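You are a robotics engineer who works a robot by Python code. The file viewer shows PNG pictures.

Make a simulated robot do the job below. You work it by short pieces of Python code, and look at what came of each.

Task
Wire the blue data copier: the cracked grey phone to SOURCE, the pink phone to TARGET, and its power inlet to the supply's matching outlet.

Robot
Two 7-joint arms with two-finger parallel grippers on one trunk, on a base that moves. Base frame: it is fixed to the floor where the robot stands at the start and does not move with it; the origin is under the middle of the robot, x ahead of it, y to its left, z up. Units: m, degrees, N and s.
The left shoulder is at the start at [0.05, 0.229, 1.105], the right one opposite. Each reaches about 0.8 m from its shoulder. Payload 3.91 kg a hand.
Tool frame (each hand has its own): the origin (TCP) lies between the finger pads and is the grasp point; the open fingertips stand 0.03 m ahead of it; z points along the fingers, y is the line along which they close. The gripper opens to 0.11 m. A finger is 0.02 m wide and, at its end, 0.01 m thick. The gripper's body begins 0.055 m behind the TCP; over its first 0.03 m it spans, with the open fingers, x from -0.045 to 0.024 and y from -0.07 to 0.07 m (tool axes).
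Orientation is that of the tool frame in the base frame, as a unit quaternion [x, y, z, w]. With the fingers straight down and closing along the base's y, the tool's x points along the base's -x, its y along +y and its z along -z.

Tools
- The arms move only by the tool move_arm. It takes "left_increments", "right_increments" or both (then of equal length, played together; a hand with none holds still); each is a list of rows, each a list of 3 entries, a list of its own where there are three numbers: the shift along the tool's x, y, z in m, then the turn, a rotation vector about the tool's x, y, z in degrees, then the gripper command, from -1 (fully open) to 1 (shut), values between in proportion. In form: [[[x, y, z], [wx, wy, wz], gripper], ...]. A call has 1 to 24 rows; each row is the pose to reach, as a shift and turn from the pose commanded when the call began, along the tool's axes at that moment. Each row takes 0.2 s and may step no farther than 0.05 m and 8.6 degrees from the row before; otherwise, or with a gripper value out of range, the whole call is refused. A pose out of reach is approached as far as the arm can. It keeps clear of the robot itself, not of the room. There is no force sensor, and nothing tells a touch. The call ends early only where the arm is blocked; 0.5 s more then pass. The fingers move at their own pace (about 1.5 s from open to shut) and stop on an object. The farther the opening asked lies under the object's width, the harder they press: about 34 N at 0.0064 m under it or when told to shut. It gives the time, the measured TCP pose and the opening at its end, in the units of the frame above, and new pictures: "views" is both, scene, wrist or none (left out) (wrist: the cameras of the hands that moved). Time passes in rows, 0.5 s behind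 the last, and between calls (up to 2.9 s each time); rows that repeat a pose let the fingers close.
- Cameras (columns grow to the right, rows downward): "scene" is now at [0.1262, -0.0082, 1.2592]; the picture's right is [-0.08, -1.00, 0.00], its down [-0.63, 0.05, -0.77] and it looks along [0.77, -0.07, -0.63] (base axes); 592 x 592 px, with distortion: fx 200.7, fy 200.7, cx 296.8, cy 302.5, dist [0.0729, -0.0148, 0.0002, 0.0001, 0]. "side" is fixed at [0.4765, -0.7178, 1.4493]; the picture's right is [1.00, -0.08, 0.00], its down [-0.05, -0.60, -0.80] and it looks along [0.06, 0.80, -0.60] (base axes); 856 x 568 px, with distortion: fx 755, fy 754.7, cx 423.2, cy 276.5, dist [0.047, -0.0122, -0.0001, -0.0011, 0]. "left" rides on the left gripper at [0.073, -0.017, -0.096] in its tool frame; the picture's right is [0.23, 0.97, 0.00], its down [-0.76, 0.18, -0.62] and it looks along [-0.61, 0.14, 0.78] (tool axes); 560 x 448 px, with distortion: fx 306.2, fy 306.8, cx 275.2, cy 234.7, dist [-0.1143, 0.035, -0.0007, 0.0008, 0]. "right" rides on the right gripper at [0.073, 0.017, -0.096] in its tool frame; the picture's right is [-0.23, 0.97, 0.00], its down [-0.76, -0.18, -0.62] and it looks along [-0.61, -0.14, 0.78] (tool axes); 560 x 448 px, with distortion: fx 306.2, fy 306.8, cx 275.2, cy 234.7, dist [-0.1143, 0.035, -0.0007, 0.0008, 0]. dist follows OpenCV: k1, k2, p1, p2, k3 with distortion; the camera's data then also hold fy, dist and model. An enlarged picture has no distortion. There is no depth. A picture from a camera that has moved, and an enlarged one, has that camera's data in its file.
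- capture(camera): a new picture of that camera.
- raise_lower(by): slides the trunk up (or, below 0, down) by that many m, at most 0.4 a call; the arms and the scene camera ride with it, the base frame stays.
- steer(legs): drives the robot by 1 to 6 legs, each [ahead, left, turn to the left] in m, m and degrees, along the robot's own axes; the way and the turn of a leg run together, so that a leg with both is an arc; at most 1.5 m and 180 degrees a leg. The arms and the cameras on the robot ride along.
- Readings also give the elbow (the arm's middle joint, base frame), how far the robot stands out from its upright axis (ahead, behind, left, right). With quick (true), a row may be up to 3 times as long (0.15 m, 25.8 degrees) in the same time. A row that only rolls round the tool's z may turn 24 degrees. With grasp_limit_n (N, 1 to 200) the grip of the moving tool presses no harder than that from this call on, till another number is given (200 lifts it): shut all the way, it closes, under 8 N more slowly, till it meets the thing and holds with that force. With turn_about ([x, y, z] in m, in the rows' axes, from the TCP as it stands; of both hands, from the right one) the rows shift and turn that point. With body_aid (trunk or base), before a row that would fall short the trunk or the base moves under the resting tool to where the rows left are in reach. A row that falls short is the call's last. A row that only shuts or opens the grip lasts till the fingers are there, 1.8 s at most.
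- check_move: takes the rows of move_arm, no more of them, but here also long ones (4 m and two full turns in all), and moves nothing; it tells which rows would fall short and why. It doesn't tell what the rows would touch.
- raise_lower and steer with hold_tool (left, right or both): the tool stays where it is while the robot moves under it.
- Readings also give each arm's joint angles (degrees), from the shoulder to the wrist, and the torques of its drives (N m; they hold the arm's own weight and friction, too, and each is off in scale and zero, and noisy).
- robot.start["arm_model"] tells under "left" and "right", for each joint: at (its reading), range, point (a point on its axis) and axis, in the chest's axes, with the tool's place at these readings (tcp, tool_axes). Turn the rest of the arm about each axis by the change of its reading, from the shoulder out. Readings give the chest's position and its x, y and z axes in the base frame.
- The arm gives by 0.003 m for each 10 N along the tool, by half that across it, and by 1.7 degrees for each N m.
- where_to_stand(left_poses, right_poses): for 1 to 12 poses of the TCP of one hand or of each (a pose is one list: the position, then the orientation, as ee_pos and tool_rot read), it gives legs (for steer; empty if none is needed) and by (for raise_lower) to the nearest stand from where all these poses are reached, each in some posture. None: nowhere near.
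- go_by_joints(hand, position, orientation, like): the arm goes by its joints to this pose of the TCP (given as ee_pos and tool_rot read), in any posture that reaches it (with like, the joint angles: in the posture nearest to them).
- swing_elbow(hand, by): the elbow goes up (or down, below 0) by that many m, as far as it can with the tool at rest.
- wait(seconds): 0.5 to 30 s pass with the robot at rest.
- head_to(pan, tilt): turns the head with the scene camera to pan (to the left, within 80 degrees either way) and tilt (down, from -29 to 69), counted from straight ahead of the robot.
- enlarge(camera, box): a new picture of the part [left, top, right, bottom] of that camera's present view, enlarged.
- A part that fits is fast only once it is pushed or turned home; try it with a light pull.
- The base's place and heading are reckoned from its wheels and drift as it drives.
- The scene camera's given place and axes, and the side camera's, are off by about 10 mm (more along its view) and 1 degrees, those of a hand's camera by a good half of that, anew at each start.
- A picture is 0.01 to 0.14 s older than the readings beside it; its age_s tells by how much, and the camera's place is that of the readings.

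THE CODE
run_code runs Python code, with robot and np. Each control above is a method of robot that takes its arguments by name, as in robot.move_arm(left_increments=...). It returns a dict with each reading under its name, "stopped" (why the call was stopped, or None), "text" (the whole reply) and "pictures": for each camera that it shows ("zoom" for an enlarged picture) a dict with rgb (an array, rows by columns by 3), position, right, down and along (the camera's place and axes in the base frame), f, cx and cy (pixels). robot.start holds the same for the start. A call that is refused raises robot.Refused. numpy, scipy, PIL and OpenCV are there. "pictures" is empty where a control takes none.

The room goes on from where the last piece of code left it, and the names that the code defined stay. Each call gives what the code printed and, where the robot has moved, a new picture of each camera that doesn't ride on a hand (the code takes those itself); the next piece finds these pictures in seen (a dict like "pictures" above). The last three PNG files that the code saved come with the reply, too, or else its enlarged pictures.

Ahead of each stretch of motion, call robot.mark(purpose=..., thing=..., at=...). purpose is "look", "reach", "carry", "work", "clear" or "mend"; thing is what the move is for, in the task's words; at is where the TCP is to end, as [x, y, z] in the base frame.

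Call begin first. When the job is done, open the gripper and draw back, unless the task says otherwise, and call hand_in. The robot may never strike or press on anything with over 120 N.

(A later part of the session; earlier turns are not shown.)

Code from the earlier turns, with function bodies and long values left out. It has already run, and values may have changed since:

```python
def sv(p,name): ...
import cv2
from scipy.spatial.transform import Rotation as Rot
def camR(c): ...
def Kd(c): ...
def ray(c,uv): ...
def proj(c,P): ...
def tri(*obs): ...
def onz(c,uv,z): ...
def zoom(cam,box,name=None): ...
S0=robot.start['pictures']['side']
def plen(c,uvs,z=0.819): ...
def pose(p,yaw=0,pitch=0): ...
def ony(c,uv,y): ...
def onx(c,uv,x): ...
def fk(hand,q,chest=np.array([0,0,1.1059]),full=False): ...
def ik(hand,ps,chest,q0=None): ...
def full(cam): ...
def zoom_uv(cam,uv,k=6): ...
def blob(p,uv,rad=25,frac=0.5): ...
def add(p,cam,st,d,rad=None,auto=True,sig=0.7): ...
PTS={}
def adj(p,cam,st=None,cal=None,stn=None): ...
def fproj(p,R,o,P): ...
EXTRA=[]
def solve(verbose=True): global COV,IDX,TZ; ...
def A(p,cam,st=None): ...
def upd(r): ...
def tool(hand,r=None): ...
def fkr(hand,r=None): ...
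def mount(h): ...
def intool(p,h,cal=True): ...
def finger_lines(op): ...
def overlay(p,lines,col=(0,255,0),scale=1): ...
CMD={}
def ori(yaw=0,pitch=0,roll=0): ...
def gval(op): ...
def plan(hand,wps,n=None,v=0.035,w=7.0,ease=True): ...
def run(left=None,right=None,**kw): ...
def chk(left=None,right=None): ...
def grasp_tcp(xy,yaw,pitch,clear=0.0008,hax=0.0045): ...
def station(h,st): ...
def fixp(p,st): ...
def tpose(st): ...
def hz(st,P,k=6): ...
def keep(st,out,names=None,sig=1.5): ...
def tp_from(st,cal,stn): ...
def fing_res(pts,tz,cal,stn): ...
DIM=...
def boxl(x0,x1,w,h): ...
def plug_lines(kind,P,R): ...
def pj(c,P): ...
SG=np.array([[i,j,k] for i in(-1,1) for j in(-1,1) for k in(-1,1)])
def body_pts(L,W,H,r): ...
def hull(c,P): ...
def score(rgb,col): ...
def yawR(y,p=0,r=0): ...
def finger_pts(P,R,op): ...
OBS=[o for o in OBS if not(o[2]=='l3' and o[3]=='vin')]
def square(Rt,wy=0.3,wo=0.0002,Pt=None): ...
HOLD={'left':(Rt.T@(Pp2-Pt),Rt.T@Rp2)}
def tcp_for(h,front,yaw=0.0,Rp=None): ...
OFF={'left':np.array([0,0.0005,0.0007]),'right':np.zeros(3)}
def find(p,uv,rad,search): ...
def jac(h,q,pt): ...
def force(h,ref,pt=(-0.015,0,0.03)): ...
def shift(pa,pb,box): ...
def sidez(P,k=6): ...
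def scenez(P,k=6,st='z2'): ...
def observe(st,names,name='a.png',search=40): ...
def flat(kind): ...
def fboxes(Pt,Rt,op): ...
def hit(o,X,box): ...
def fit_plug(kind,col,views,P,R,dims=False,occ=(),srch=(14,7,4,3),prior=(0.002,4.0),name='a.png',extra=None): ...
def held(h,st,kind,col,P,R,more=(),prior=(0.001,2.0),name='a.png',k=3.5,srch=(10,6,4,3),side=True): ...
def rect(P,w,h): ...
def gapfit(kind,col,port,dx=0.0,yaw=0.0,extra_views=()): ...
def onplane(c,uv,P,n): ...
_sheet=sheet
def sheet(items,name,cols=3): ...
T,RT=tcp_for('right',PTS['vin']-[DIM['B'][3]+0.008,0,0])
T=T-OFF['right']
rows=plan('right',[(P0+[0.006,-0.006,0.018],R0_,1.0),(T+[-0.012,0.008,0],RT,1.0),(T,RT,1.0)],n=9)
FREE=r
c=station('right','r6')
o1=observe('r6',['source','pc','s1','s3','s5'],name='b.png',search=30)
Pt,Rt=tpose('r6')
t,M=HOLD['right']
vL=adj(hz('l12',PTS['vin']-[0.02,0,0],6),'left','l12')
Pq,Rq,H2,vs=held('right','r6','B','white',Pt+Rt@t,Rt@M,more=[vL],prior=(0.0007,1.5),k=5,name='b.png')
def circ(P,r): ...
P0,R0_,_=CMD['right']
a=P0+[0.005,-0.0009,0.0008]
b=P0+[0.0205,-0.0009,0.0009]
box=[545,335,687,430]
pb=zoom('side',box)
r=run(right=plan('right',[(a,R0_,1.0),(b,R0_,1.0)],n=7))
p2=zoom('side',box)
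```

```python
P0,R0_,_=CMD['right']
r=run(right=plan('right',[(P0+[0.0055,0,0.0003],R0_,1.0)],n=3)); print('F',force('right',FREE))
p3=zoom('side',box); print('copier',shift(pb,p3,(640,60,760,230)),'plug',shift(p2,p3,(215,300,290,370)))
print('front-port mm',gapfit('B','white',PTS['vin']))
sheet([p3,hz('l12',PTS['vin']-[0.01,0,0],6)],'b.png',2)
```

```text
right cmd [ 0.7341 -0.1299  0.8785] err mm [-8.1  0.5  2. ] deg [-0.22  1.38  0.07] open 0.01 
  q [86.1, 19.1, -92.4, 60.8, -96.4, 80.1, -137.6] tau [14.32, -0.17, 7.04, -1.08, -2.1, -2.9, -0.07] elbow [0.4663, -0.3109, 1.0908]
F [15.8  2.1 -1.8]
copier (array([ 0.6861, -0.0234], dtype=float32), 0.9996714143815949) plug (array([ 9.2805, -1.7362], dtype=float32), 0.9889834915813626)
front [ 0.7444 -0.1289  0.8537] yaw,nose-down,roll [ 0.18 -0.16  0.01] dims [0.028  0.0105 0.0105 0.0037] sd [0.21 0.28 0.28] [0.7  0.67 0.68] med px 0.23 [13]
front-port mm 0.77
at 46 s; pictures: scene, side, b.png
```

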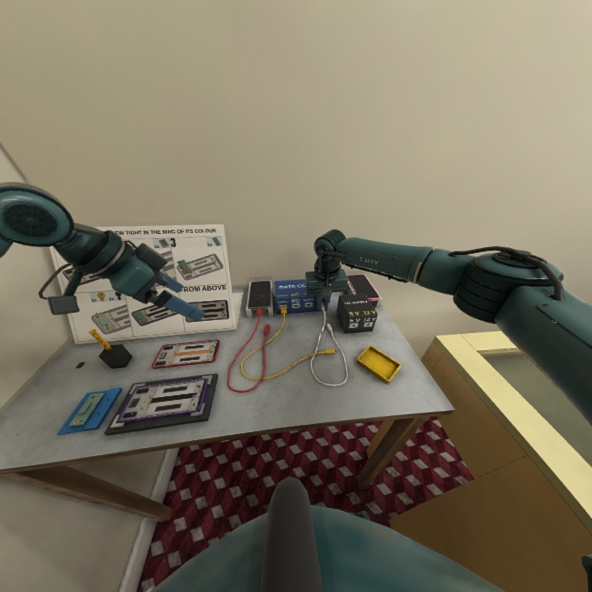

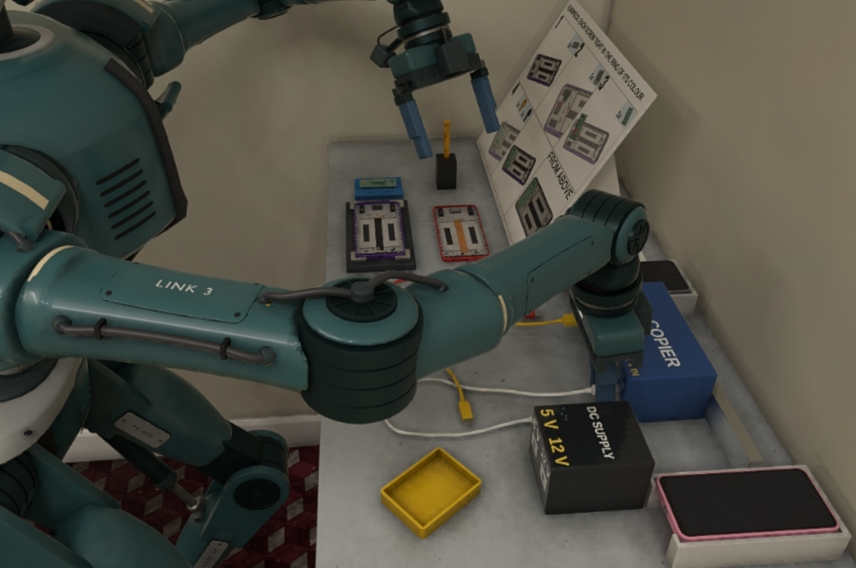

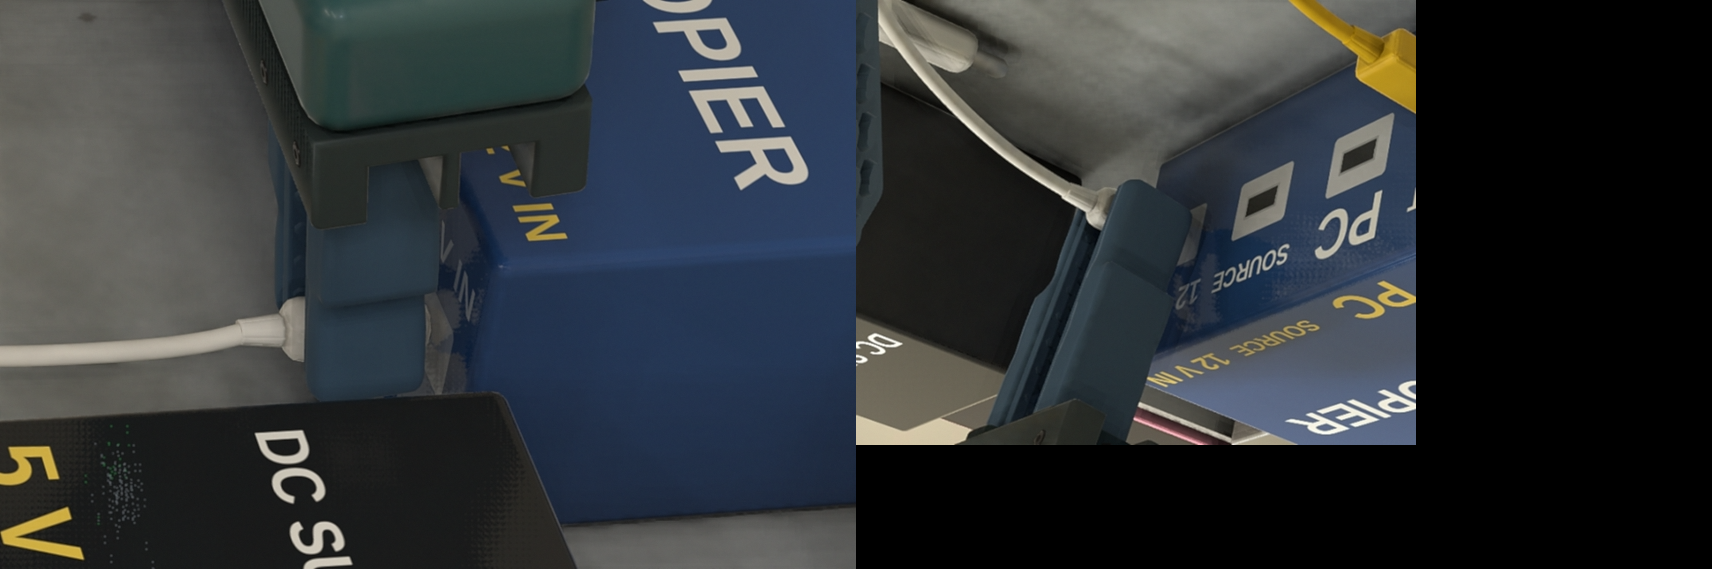

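```python
P0,R0_,_=CMD['right']; T=np.array([0.7230,P0[1],P0[2]-0.0004])
robot.mark(purpose='work',thing="light pull on the white plug in 12 V IN",at=list(map(float,T)))
r=run(right=plan('right',[(T,R0_,1.0)],n=3)); print('F',force('right',FREE))
p4=zoom('side',box); print('copier',shift(pb,p4,(640,60,760,230)),'plug',shift(p3,p4,(215,300,290,370)))
c=station('right','r7'); sv(c,'c.png')
o1=observe('r7',['source','pc','s1'],name=None,search=30); keep('r7',o1); solve(False)
v1=adj(hz('r7',[0.668,-0.133,TZ+0.008],2.5),'right','r7')
v2=scenez([0.62,-0.13,TZ+0.01],4,st='z3'); v3=sidez([0.63,-0.13,TZ+0.01],4)
sheet([v1,v2,v3,p4],'a.png',2)
```

```text
right cmd [ 0.723  -0.1299  0.8781] err mm [2.  0.7 1.1] deg [ 0.01 -0.23  0.08] open 0.01 
  q [86.2, 20.7, -92.5, 64.2, -97.6, 78.8, -135.5] tau [11.37, -0.42, 5.11, 1.69, 0.47, 0.38, -0.06] elbow [0.466, -0.3201, 1.0928]
F [-3.8  0.1  0.5]
copier (array([ 0.6291, -0.0563], dtype=float32), 0.999715083657293) plug (array([-0.933 ,  3.2128], dtype=float32), 0.9940292529881998)
r7 read-cmd [2.  0.7 1.1] fk-cmd [3.1 0.9 1.1] cam-cmd [ 1.7 -0.2 -0.8] rot [-0.02 -0.22  0.08]
source pred-found mm [0.64 0.22] 7535
pc pred-found mm [0.83 0.55] 7350
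s1 pred-found mm [0.96 0.32] 918
at 47 s; pictures: scene, side, c.png, a.png
```

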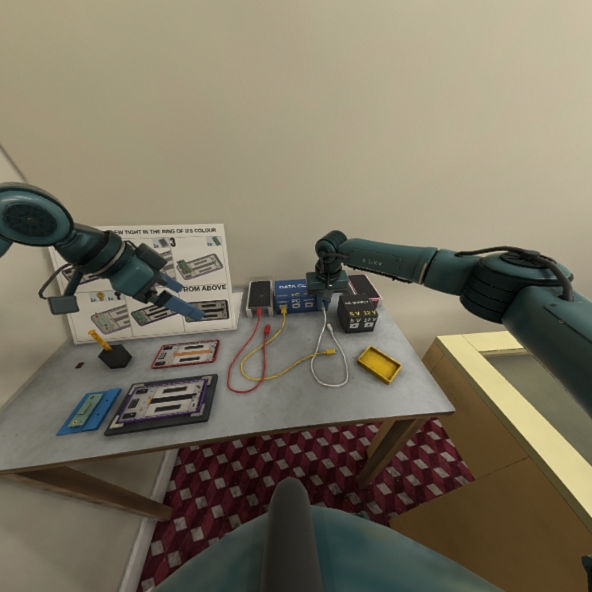

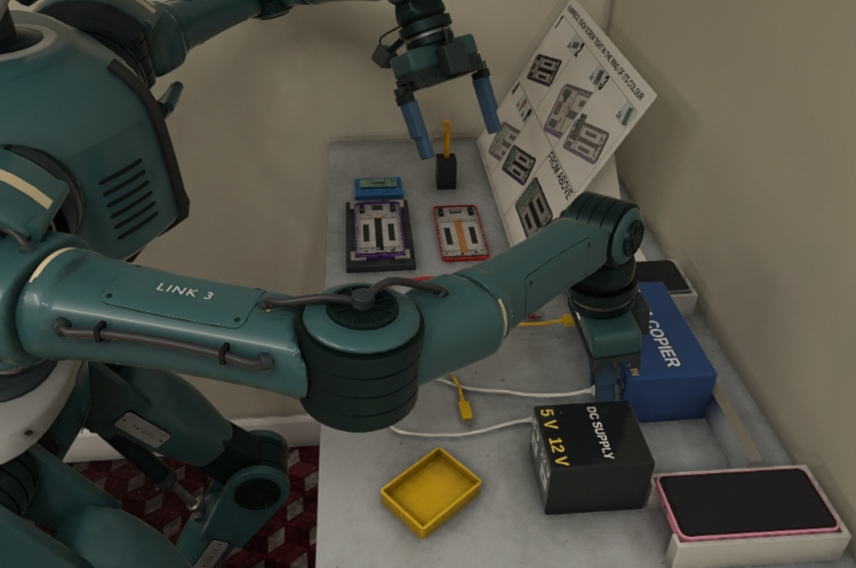

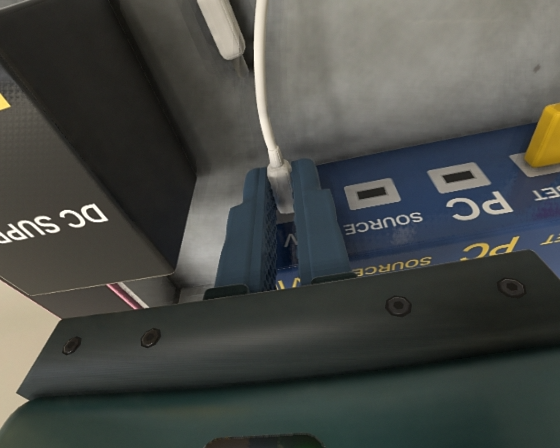

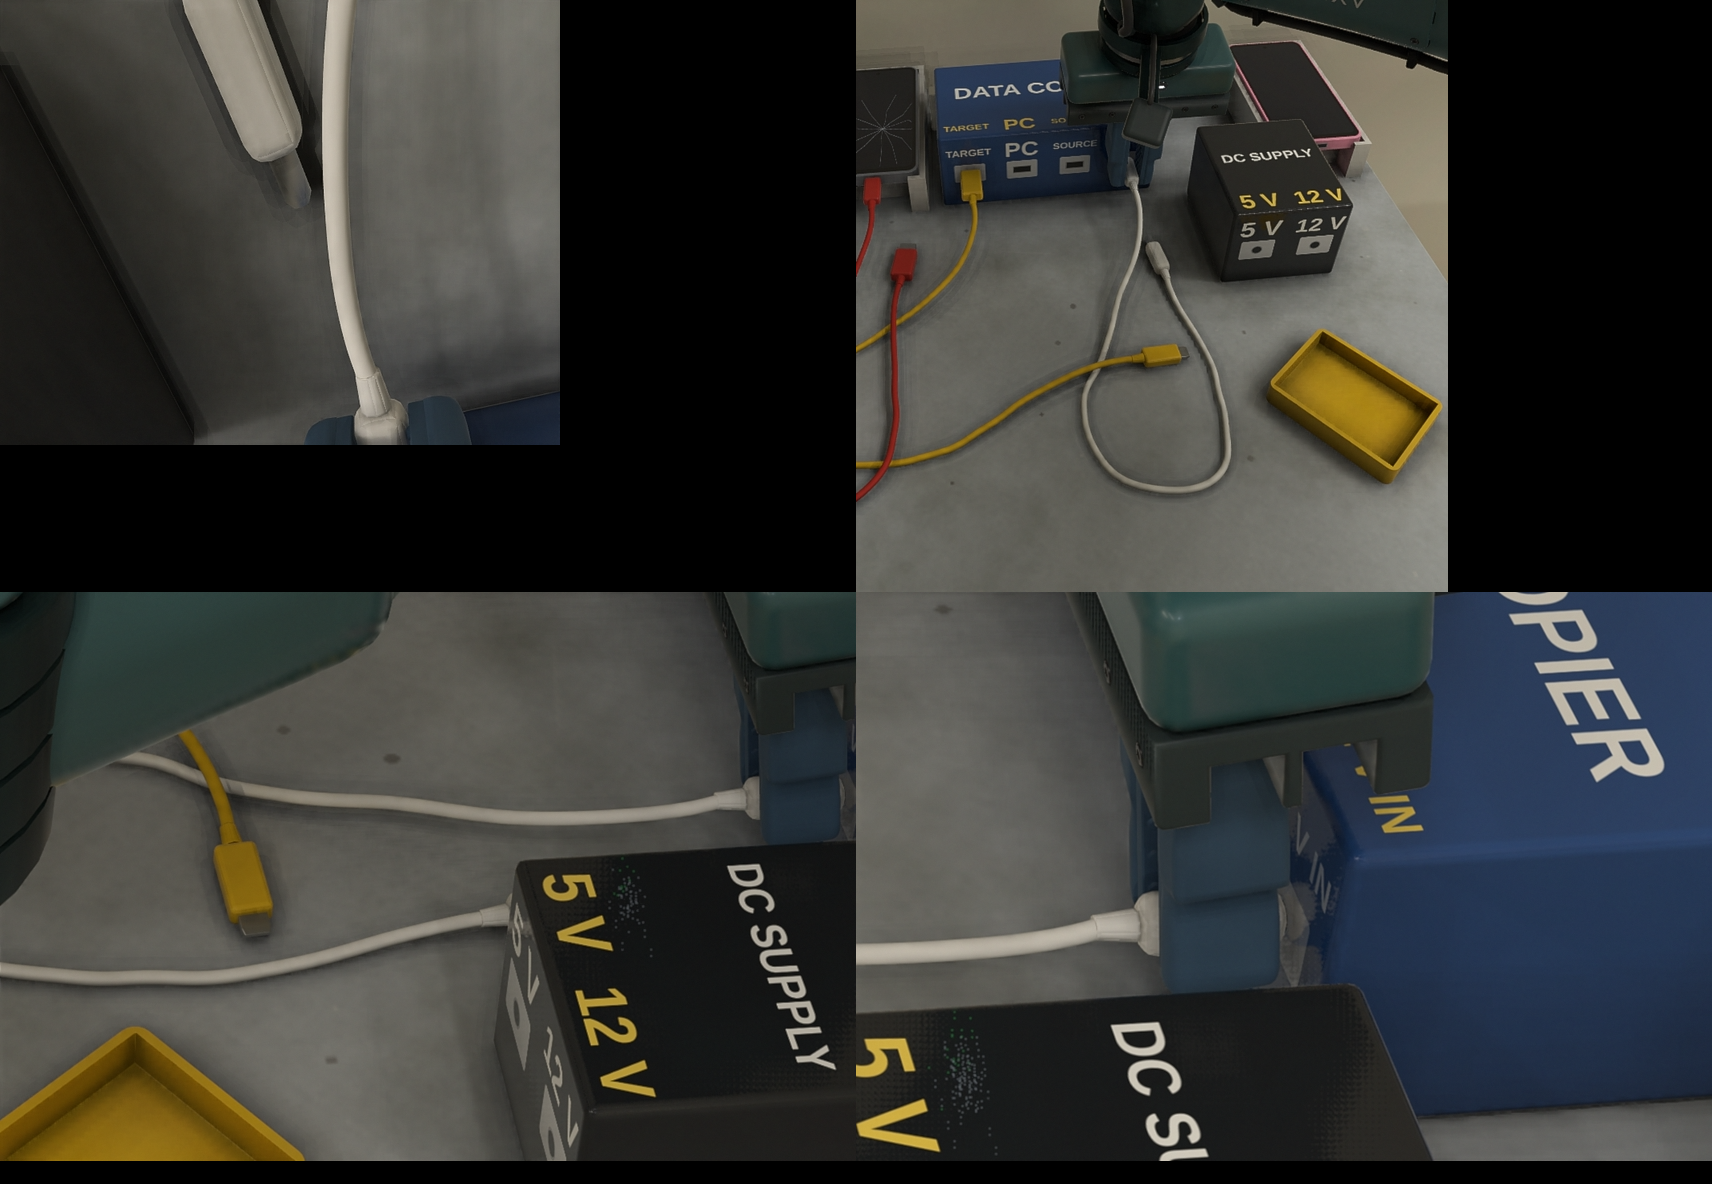

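```python
def scene_station(st,names,center,k=4):
    p=zoom_uv('scene',proj(adj(full('scene'),'scene',st),center),k); c=adj(p,'scene',st)
    for n in names:
        uv=proj(c,PTS[n]); sc=p['f']/np.linalg.norm(PTS[n]-c['position']); size=0.004 if (n[0]=='s' and n[1].isdigit()) else 0.0095
        try: u,cnt=find(p,uv,max(5,int(size*sc)),5)
        except Exception: continue
        print(n,np.round(uv-u,1),cnt)
        if np.linalg.norm(uv-u)<4: OBS.append((p,'scene',st,n,u,0.7))
    return p
p=scene_station('z3',['pc','source','s3','s5'],[0.62,-0.13,TZ+0.01]); solve(False)
v2=adj(p,'scene','z3'); v1=adj(hz('r7',[0.668,-0.133,TZ+0.008],2.5),'right','r7'); vz=scenez([0.66,-0.17,TZ+0.02],6,st='z3')
Pw2,Rw2,_=fit_plug('B','white',[v1,vz],[0.6772,-0.1375,TZ+0.00525],yawR(1),extra=flat('B'),name='a.png')
def cross(cA,uv,cB,poly):
    o,v=ray(cA,uv); best=None
    ts=np.linspace(0.03,1.2,4000); X=o+np.outer(ts,v); U=pj(cB,X)[0]
    poly=np.array(poly,float); dense=np.vstack([np.linspace(poly[i],poly[i+1],60) for i in range(len(poly)-1)])
    d=np.linalg.norm(U[:,None]-dense[None],axis=2).min(1); i=np.argmin(d); return X[i],d[i]
poly=[(120,163),(240,197),(320,207),(400,212),(470,223),(540,227),(620,225),(680,217),(716,208)]
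for uv in [(339,5),(336,100),(335,200),(345,300)]: print(cross(v1,uv,v3,poly))
for uv in [(283,240),(273,270),(262,300),(253,340)]: print('s',cross(v2,uv,v3,poly))
for n,uv,us in(('sup5b',(401,250),(518,420)),('sup12b',(459,245),(554,552))):
    u,_=find(v2,uv,7,3); print(n,tri((v2,u),(v3,us)),onz(v2,u,PTS['vin'][2]))
```

```text
pc [-0.8  0.2] 95
source [-0.5  0.4] 94
s3 [-0.1  0.3] 25
s5 [-0.2  0.5] 12
front [ 0.6779 -0.1372  0.825 ] yaw,nose-down,roll [6.53 2.32 0.01] dims [0.028  0.0105 0.0105 0.0037] sd [0.22 0.08 0.42] [0.31 2.86 0.69] med px 0.26 [132, 37]
(array([ 0.6574, -0.1208,  0.8421]), np.float64(0.37068610424554))
(array([ 0.6677, -0.124 ,  0.8443]), np.float64(0.5024693176475721))
(array([ 0.6802, -0.1275,  0.8471]), np.float64(0.2665393034597645))
(array([ 0.6951, -0.1297,  0.8507]), np.float64(0.03735695548147473))
s (array([ 0.6643, -0.1241,  0.8447]), np.float64(0.567959413302501))
s (array([ 0.6434, -0.1131,  0.8367]), np.float64(0.10694497365190833))
s (array([ 0.6215, -0.1013,  0.8315]), np.float64(0.4054485771260789))
s (array([ 0.5923, -0.0899,  0.8265]), np.float64(0.4582463882786308))
sup5b (array([ 0.6377, -0.2009,  0.8535]), [0.00018219034005216784, 0.0001821903400519599]) [ 0.6373 -0.2009  0.8537]
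sup12b (array([ 0.638 , -0.2431,  0.8531]), [0.00012192092885413269, 0.00012192092885398888]) [ 0.6374 -0.2428  0.8537]
at 47 s; pictures: a.png
```

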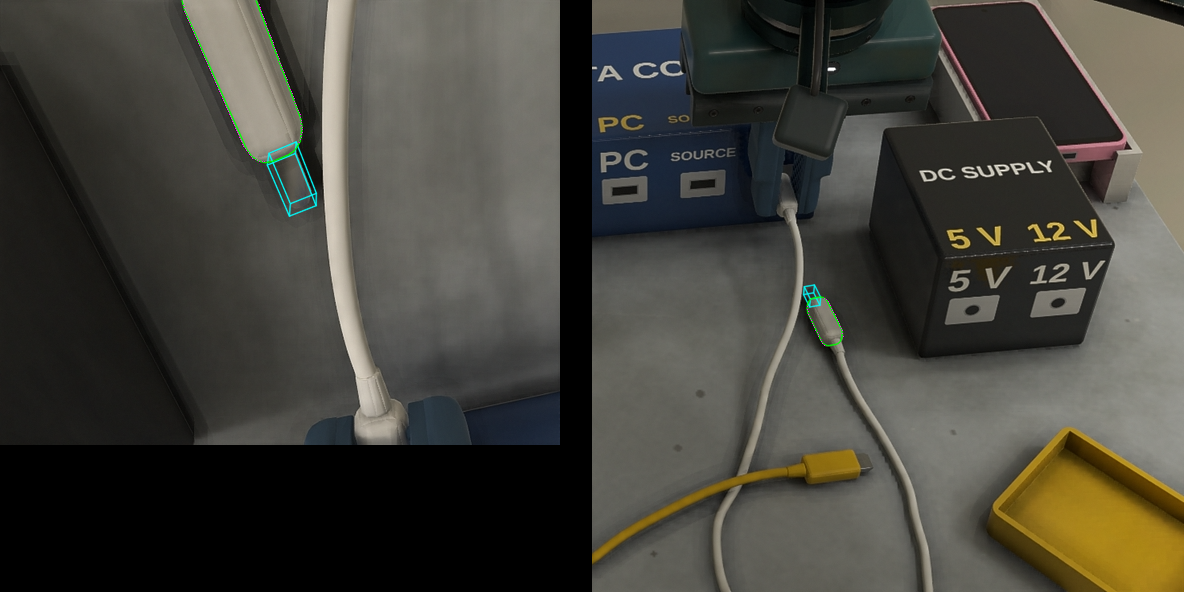

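```python
Pt,Rt=tpose('r7'); print('r7 tool-cmd',Pt-CMD['right'][0])
BOX={'supply':([0.638,-0.264,TZ],[0.738,-0.180,0.8887]),'copier':([0.744,-0.151,TZ],[0.844,0.0175,0.8887]),'pinkcr':([0.739,-0.332,TZ],[0.9,-0.250,0.858]),'tray':([0.475,-0.285,TZ],[0.58,-0.183,0.842])}
def hand_pts(op,plug=None):
    pts=[]
    for s in(1,-1):
        pts+=[(x,s*(op/2+y),z) for x in(-0.01,0,0.01) for y in(0,0.0113) for z in np.linspace(0.03,0.0,7)]
        pts+=[(x,s*(op/2+y),z) for x in(-0.0112,0,0.0112) for y in(0,0.0146) for z in np.linspace(0.0,-0.055,9)]
    pts+=[(x,y,-0.055) for x in(-0.024,0.024) for y in np.linspace(-0.07,0.07,15)]+[(-0.045,y,-0.08) for y in(-0.02,0,0.02)]
    pts+=[(0.073+a,0.017+b,-0.096+c_) for a in(-0.015,0.035) for b in(-0.02,0.025) for c_ in(0.02,-0.03)]
    pts=np.array(pts)
    if plug is not None:
        kind,(t,M)=plug; L,W,H,l,w,h=DIM[kind]
        pts=np.vstack([pts,t+np.vstack([SG*[L/2,W/2,H/2]+[-L/2,0,0],SG*[l/2,w/2,h/2]+[l/2,0,0]])@M.T])
    return pts
def clearance(h,rows,plug=None,op=None):
    P0,R0_,g=CMD[h]; res={k:(9,0) for k in BOX}; prev=[[0,0,0],[0,0,0],g]
    for i,row in enumerate(rows):
        for f in(0.33,0.66,1):
            s=np.array(prev[0])*(1-f)+np.array(row[0])*f; w=np.array(prev[1])*(1-f)+np.array(row[1])*f
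            o=op if op else (1-max(-1,min(prev[2],row[2])))*0.055
            X=P0+OFF[h]+R0_.apply(s)+(R0_*Rot.from_rotvec(np.radians(w))).apply(hand_pts(o,plug))
            for k,(lo,hi) in BOX.items():
                d=np.linalg.norm(np.maximum(np.maximum(np.array(lo)-X,X-np.array(hi)),0),axis=1).min()
                if d<res[k][0]: res[k]=(round(float(d),4),i)
        prev=row
    print('clearance',res)
P0,R0_,_=CMD['right']
robot.mark(purpose='clear',thing="white plug in 12 V IN",at=list(map(float,P0+[0,0,0.02])))
rel=list(map(float,R0_.inv().apply([0.0028,0,0])))
r=run(right=[[rel,[0,0,0],1.0],[rel,[0,0,0],gval(0.019)]])
OFF['right']=np.array([-0.0005,0.0007,0.0012])
xy=(Pw2+Rw2@[-0.0152,0,0])[:2]
G,RG=grasp_tcp(xy,6.5,8,clear=0.0008,hax=0.00525); G=G-OFF['right']; print(G)
P0,R0_,_=CMD['right']; g=gval(0.0175)
rows=plan('right',[(P0+[-0.004,0,0.016],R0_,gval(0.019)),(np.array([0.69,-0.138,0.897]),RG,g),(G+[0,-0.0115,0.034],RG,g),(G+[0,-0.0115,0.015],RG,g),(G+[0,-0.0005,0.0125],RG,g),(G,RG,g)],v=0.012,n=14)
clearance('right',rows); chk(right=rows)
robot.mark(purpose='reach',thing="white power lead's second plug",at=list(map(float,G)))
r=run(right=rows)
c=station('right','r8'); sv(c,'c.png')
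o1=observe('r8',['s1','s3','s5','s2'],name='b.png',search=30)
sheet([hz('r8',Pw2+Rw2@[-0.014,0,0],3),scenez([0.66,-0.14,TZ+0.02],6,st='z3')],'a.png')
```

```text
r7 tool-cmd [0.0025 0.0008 0.0007]
right cmd [ 0.7258 -0.1299  0.8781] err mm [-1.3  1.1  1.2] deg [ 0.01 -0.34  0.08] open 0.0188 
  q [86.2, 20.5, -92.5, 63.9, -97.5, 78.8, -135.7] tau [11.26, 0.14, 5.23, 0.67, -0.06, -0.1, -0.12] elbow [0.4673, -0.3196, 1.0951]
[ 0.6596 -0.14    0.8503]
clearance {'supply': (0.0045, 9), 'copier': (0.0045, 0), 'pinkcr': (0.0873, 13), 'tray': (0.0737, 13)}
every row is in reach
right cmd [ 0.6596 -0.14    0.8503] err mm [-1.9  0.5  2.8] deg [ 0.02 -0.04 -0.18] open 0.0172 
  q [83.6, 31.1, -94.1, 85.2, -100.9, 76.8, -130.6] tau [10.23, -0.23, 5.83, 1.1, -0.1, -0.14, -0.14] elbow [0.4435, -0.3736, 1.0824]
r8 read-cmd [-1.9  0.5  2.8] fk-cmd [-2.1  1.   1.6] cam-cmd [-1.  -0.1 -0.8] rot [ 0.11  0.02 -0.19]
s1 pred-found mm [0.46 0.38] 355
s3 pred-found mm [0.57 0.35] 2454
s5 pred-found mm [0.16 0.13] 1311
s2 not in view
at 51 s; pictures: scene, side, c.png, b.png, a.png
```

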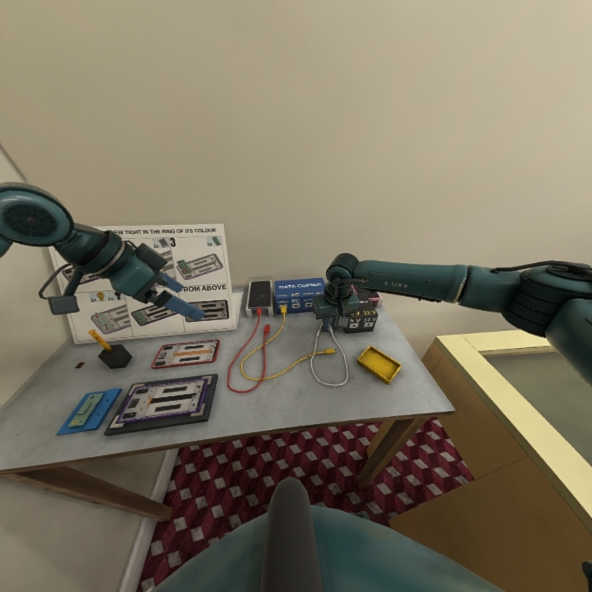

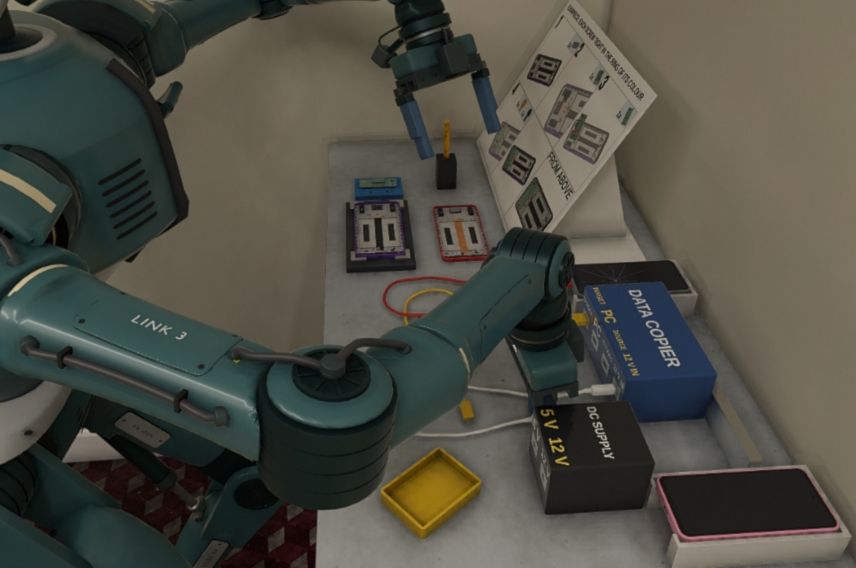

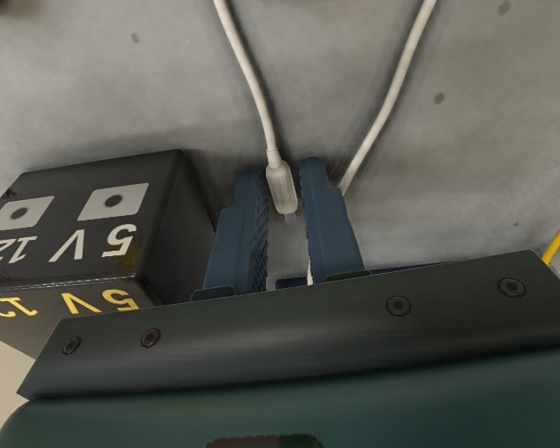

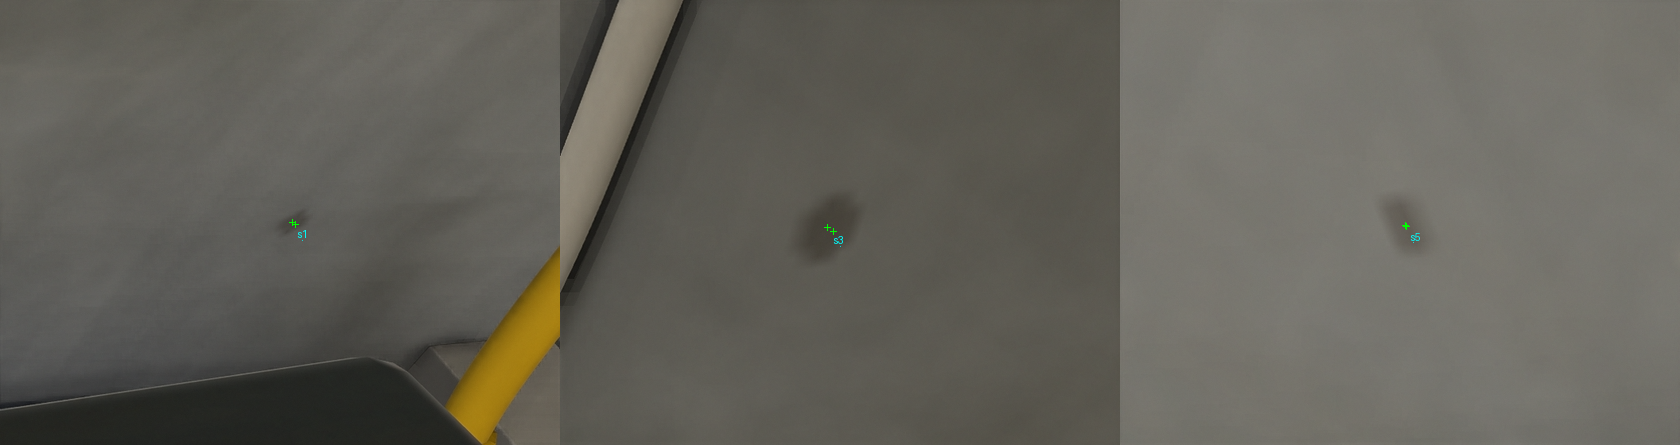

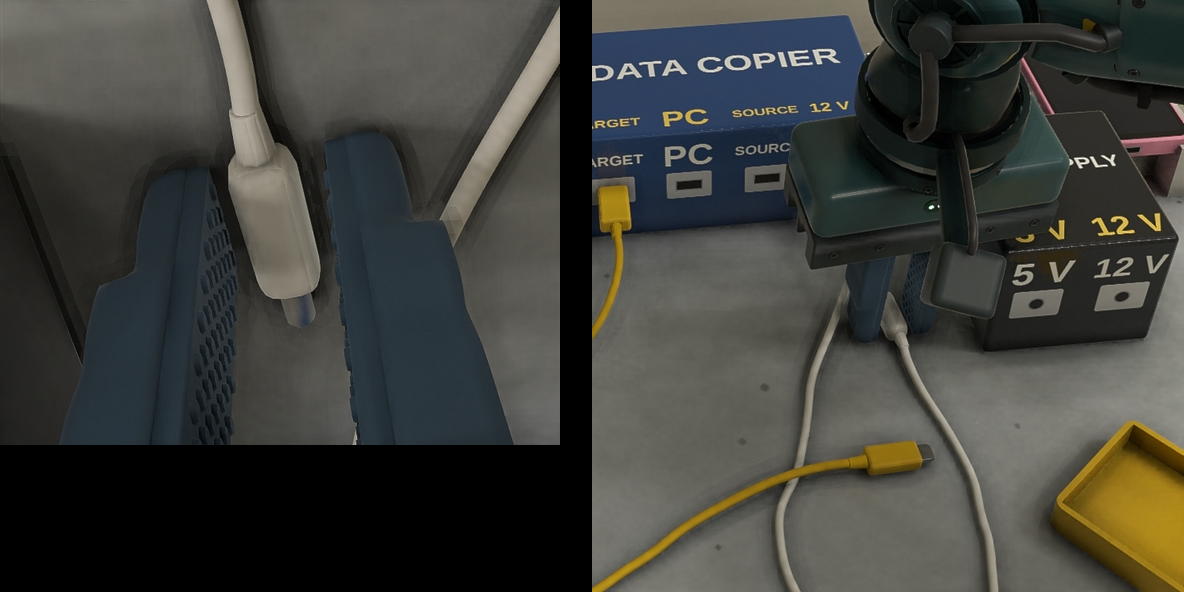

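```python
keep('r8',o1)
PTS['sup5b']=np.array([0.6377,-0.2009,0.8536]); PTS['sup12b']=np.array([0.6378,-0.243,0.8536])
r=run(right=[[[0,0,0],[0,0,0],1.0]])
c=station('right','r9')
o1=observe('r9',['s1','s3','s5'],name=None,search=30); keep('r9',o1); solve(False)
def hole(p,uv,rad):
    """centre of the dark hole in a light plate"""
    g=cv2.GaussianBlur(p['rgb'].astype(np.float32).mean(2),(0,0),0.8); u=np.array(uv,float)
    for i in range(3):
        x,y=int(round(u[0])),int(round(u[1])); x0,y0=max(x-rad,0),max(y-rad,0); roi=g[y0:y+rad+1,x0:x+rad+1]
        dark=np.median(g[y-1:y+2,x-1:x+2]); light=np.percentile(roi,85)
        n,lab=cv2.connectedComponents((roi<dark+0.35*(light-dark)).astype(np.uint8),connectivity=4)
        ys,xs=np.nonzero(lab==lab[y-y0,x-x0]); u=np.array([xs.mean()+x0,ys.mean()+y0])
    return u,len(xs)
its=[]
for n in('sup5b','sup12b'):
    p=hz('r9',PTS[n]); uv=proj(adj(p,'right','r9'),PTS[n]); u,cnt=hole(p,uv,70); print(n,uv-u,cnt); its.append((p,{n:u})); o1[n]=(p,u)
ps=zoom_uv('side',proj(adj(S0,'side','s'),PTS['sup12b']),6); m={}
for n in('sup5b','sup12b'):
    uv=proj(adj(ps,'side','s'),PTS[n]); u,cnt=hole(ps,uv,18); m[n]=u; print(n,uv-u,cnt)
its.append((ps,m)); sheet(its,'b.png',2)
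Pt,Rt=tpose('r9')
vs=[adj(hz('r9',Pw2+Rw2@[-0.008,0,0],3.5),'right','r9')]
Pq,Rq,_=fit_plug('B','white',vs,Pw2+[0,0,0.0002],yawR(6.5),occ=fboxes(Pt,Rt,0.010),prior=(0.001,1.0),srch=(10,6,4,3),extra=lambda P,R,D:square(Rt)(P,R,D)+[(P[2]-TZ-0.0054)/0.0003],name='a.png')
HOLD['right']=(Rt.T@(Pq-Pt),Rt.T@Rq); print(HOLD['right'],Pt-CMD['right'][0])
```

```text
right cmd [ 0.6596 -0.14    0.8503] err mm [-2.   0.5  2.7] deg [ 0.13 -0.03 -0.17] open 0.0099 
  q [83.6, 31.1, -94.1, 85.2, -100.9, 76.8, -130.6] tau [10.55, 0.06, 5.97, 1.14, -0.06, -0.1, -0.1] elbow [0.4435, -0.3736, 1.0824]
r9 read-cmd [-2.   0.5  2.7] fk-cmd [-2.1  1.   1.6] cam-cmd [-1.1 -0.1 -0.8] rot [ 0.14  0.02 -0.19]
s1 pred-found mm [0.23 0.16] 353
s3 pred-found mm [0.39 0.27] 2481
s5 pred-found mm [0.05 0.12] 1323
sup5b [8.0517 4.6303] 4459
sup12b [6.9213 5.4908] 3680
sup5b [ 2.0555 -1.5144] 243
sup12b [ 3.1073 -0.0165] 259
front [ 0.678  -0.1372  0.825 ] yaw,nose-down,roll [ 6.24 -0.4   0.14] dims [0.028  0.0105 0.0105 0.0037] sd [0.36 0.19 0.29] [0.29 0.95 0.3 ] med px 0.35 [15]
(array([-0.0163, -0.0001,  0.0292]), array([[-0.9912, -0.0013, -0.1321],
       [-0.0014,  1.    ,  0.0001],
       [ 0.1321,  0.0003, -0.9912]])) [-0.0017  0.0006  0.0013]
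at 51 s; pictures: scene, side, b.png, a.png
```

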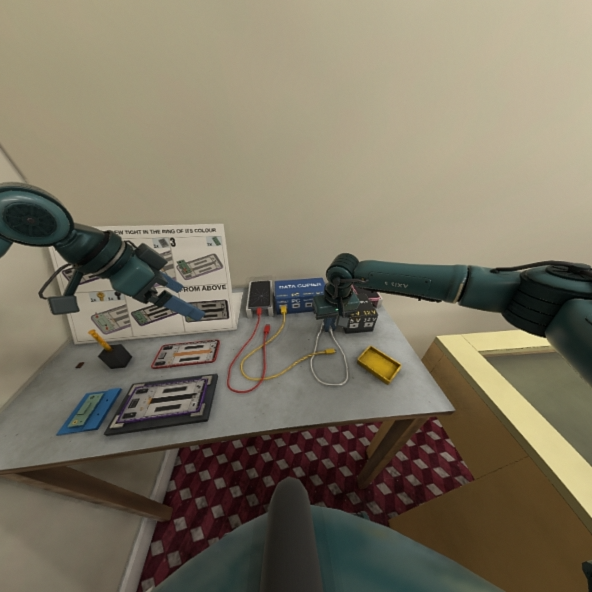

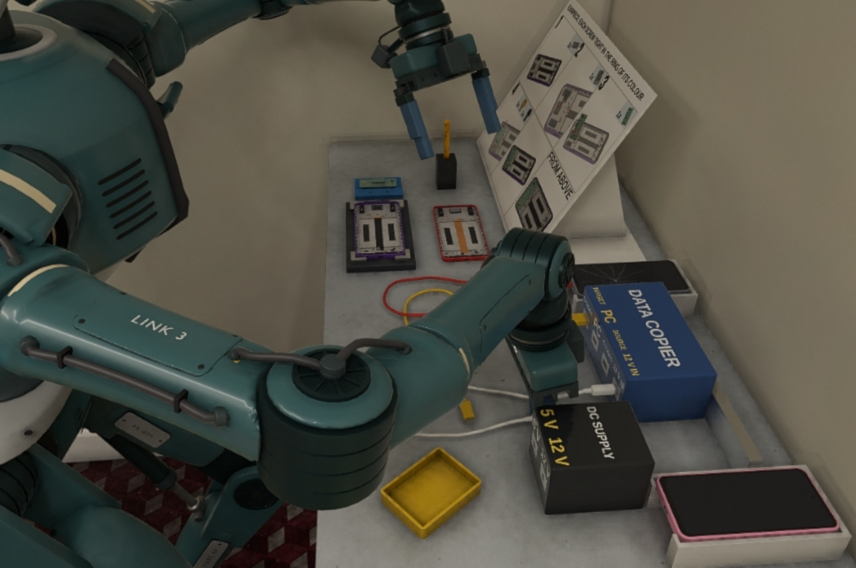

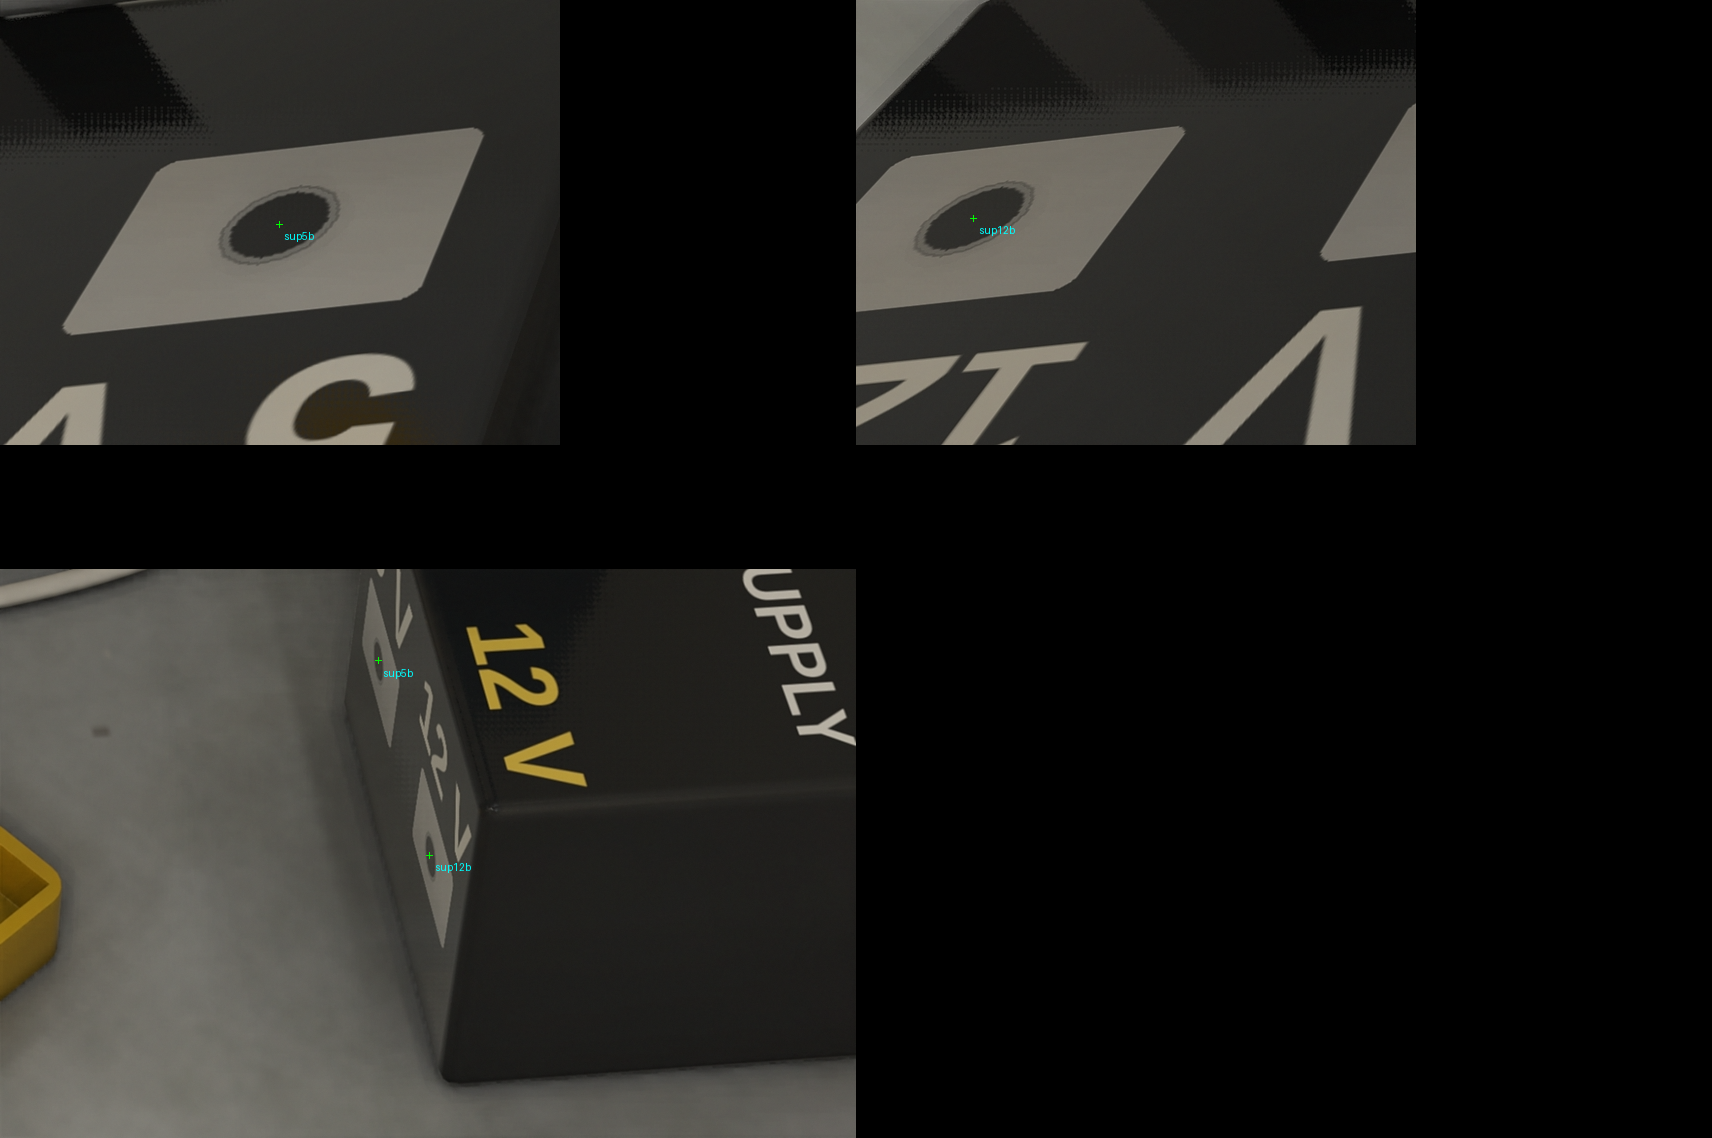

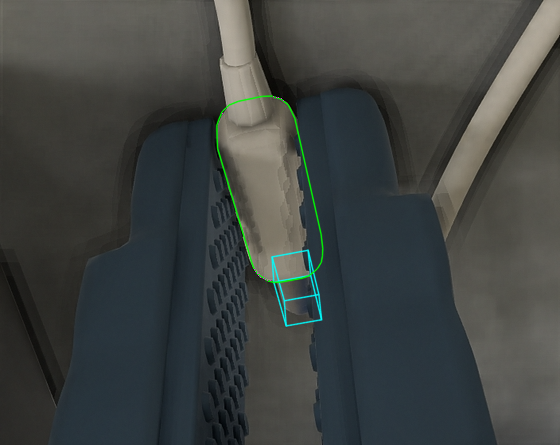

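```python
keep('r9',o1,['sup5b','sup12b'])
for n in m: OBS.append((ps,'side','s',n,m[n],1.2))
EXTRA[:]=[fing_res,lambda pts,tz,cal,stn:[(pts[n][2]-pts['target'][2])/0.0002 for n in('sup5b','sup12b')]]
solve(False); print(PTS['sup5b'],PTS['sup12b'],PTS['sup5'],PTS['sup12'])
d=PTS['sup5b']-PTS['sup12b']; SY=np.degrees(np.arctan2(-d[0],d[1])); print('supply yaw',SY)
OFF['right']=np.array([-0.0007,0.0006,0.001])
def wp(front,yaw,g=1.0):
    T,R=tcp_for('right',front,yaw); return (T-OFF['right'],R,g)
F=PTS['sup12b']-[DIM['B'][3]+0.008,0,0]
wps=[wp([0.668,-0.143,0.848],6),wp([0.634,-0.158,0.880],4),wp([0.615,-0.205,0.890],2),wp([0.614,-0.240,0.872],0),wp(F,0)]
rows=plan('right',wps,v=0.018); print(len(rows))
clearance('right',rows,('B',HOLD['right']),0.010); chk(right=rows)
robot.mark(purpose='carry',thing="white power plug to the supply's 12 V outlet",at=list(map(float,wps[-1][0])))
r=run(right=rows); FREE=r
c=station('right','r10'); sv(c,'c.png')
o1=observe('r10',['s3','s5','s4'],name='b.png',search=30)
```

```text
[ 0.6373 -0.2012  0.8535] [ 0.6372 -0.243   0.8536] [ 0.6186 -0.2456  0.8534] [ 0.6187 -0.2874  0.8534]
supply yaw -0.0403015562026383
13
clearance {'supply': (0.006, 6), 'copier': (0.0557, 0), 'pinkcr': (0.0881, 0), 'tray': (0.0133, 12)}
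every row is in reach
right cmd [ 0.6004 -0.2436  0.8793] err mm [0.3 1.  1.2] deg [-0.02 -0.09  0.15] open 0.0098 
  q [85.4, 52.5, -92.4, 103.7, -100.1, 80.1, -128.1] tau [8.65, 0.43, 6.09, 1.25, -0.13, -0.14, -0.09] elbow [0.373, -0.4636, 1.1005]
r10 read-cmd [0.3 1.  1.2] fk-cmd [-0.8  1.   1.1] cam-cmd [ 0.4  0.7 -0.1] rot [-0.   -0.02  0.17]
s3 not in view
s5 pred-found mm [0.27 0.56] 618
s4 not in view
at 54 s; pictures: scene, side, c.png, b.png
```

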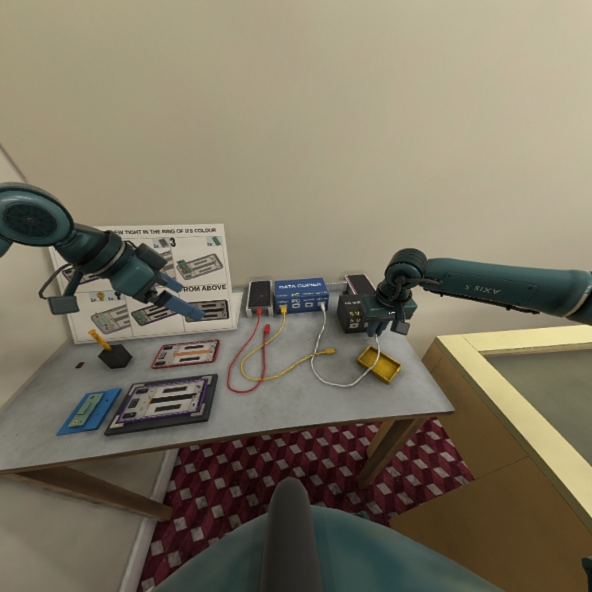

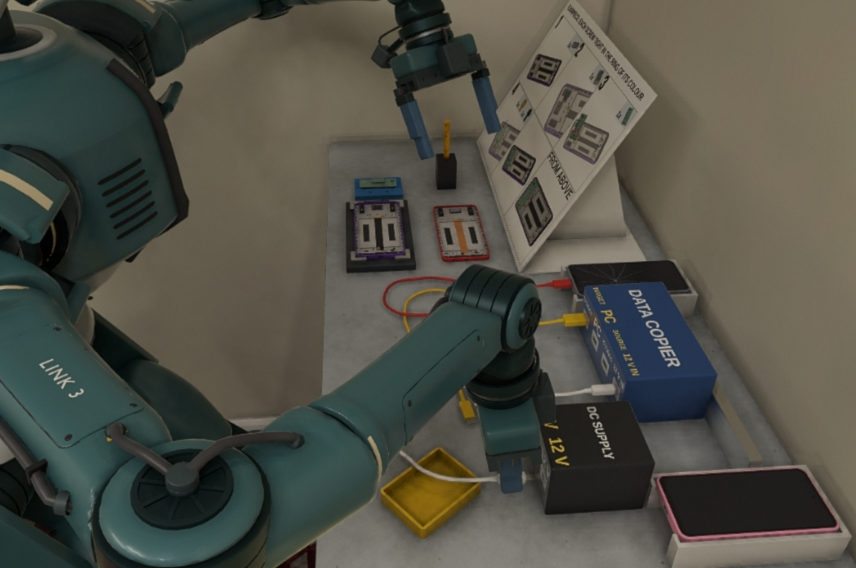

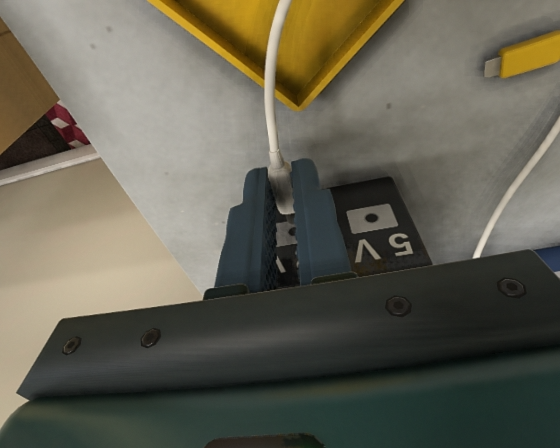

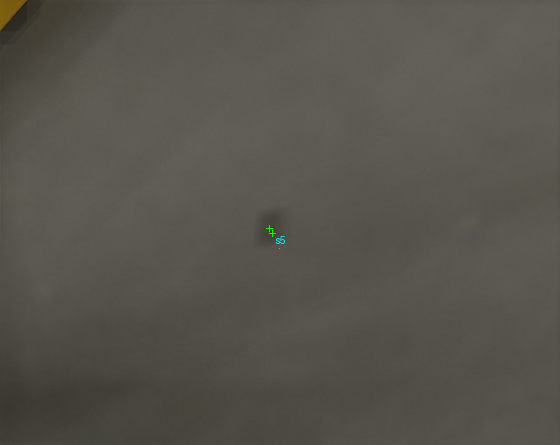

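```python
keep('r10',o1)
p=hz('r10',PTS['sup5b']); uv=proj(adj(p,'right','r10'),PTS['sup5b']); u,cnt=hole(p,uv,60); print(uv-u,cnt); OBS.append((p,'right','r10','sup5b',u,1.5)); solve(False)
Pt,Rt=tpose('r10'); t,M=HOLD['right']
vL=adj(hz('l12',PTS['sup12b']-[0.02,0,0],6),'left','l12')
Pq,Rq,H2,vs=held('right','r10','B','white',Pt+Rt@t,Rt@M,more=[],prior=(0.0007,1.5),k=5,name='b.png')
print('pred',Pt+Rt@t,'tip-port',(Pq+Rq@[DIM['B'][3],0,0]-PTS['sup12b'])*1000)
sheet([overlay(v,circ(PTS['sup12b'],0.0033)+[(Pq,Pq+[0.018,0,0])]) for v in vs+[vL]],'a.png',2)
```

```text
[0.7336 6.7223] 2962
front [ 0.6208 -0.2425  0.8538] yaw,nose-down,roll [ 0.13 -0.36  0.02] dims [0.028  0.0105 0.0105 0.0037] sd [0.46 0.15 0.49] [0.29 0.94 0.3 ] med px 0.4 [20, 0]
in tool [-0.0164  0.      0.0291] pitch 7.27 tool-cmd [0.2 1.  1.1]
pred [ 0.6207 -0.2426  0.8537] tip-port [-6.8789  0.4958  0.3181]
at 54 s; pictures: b.png, a.png
```

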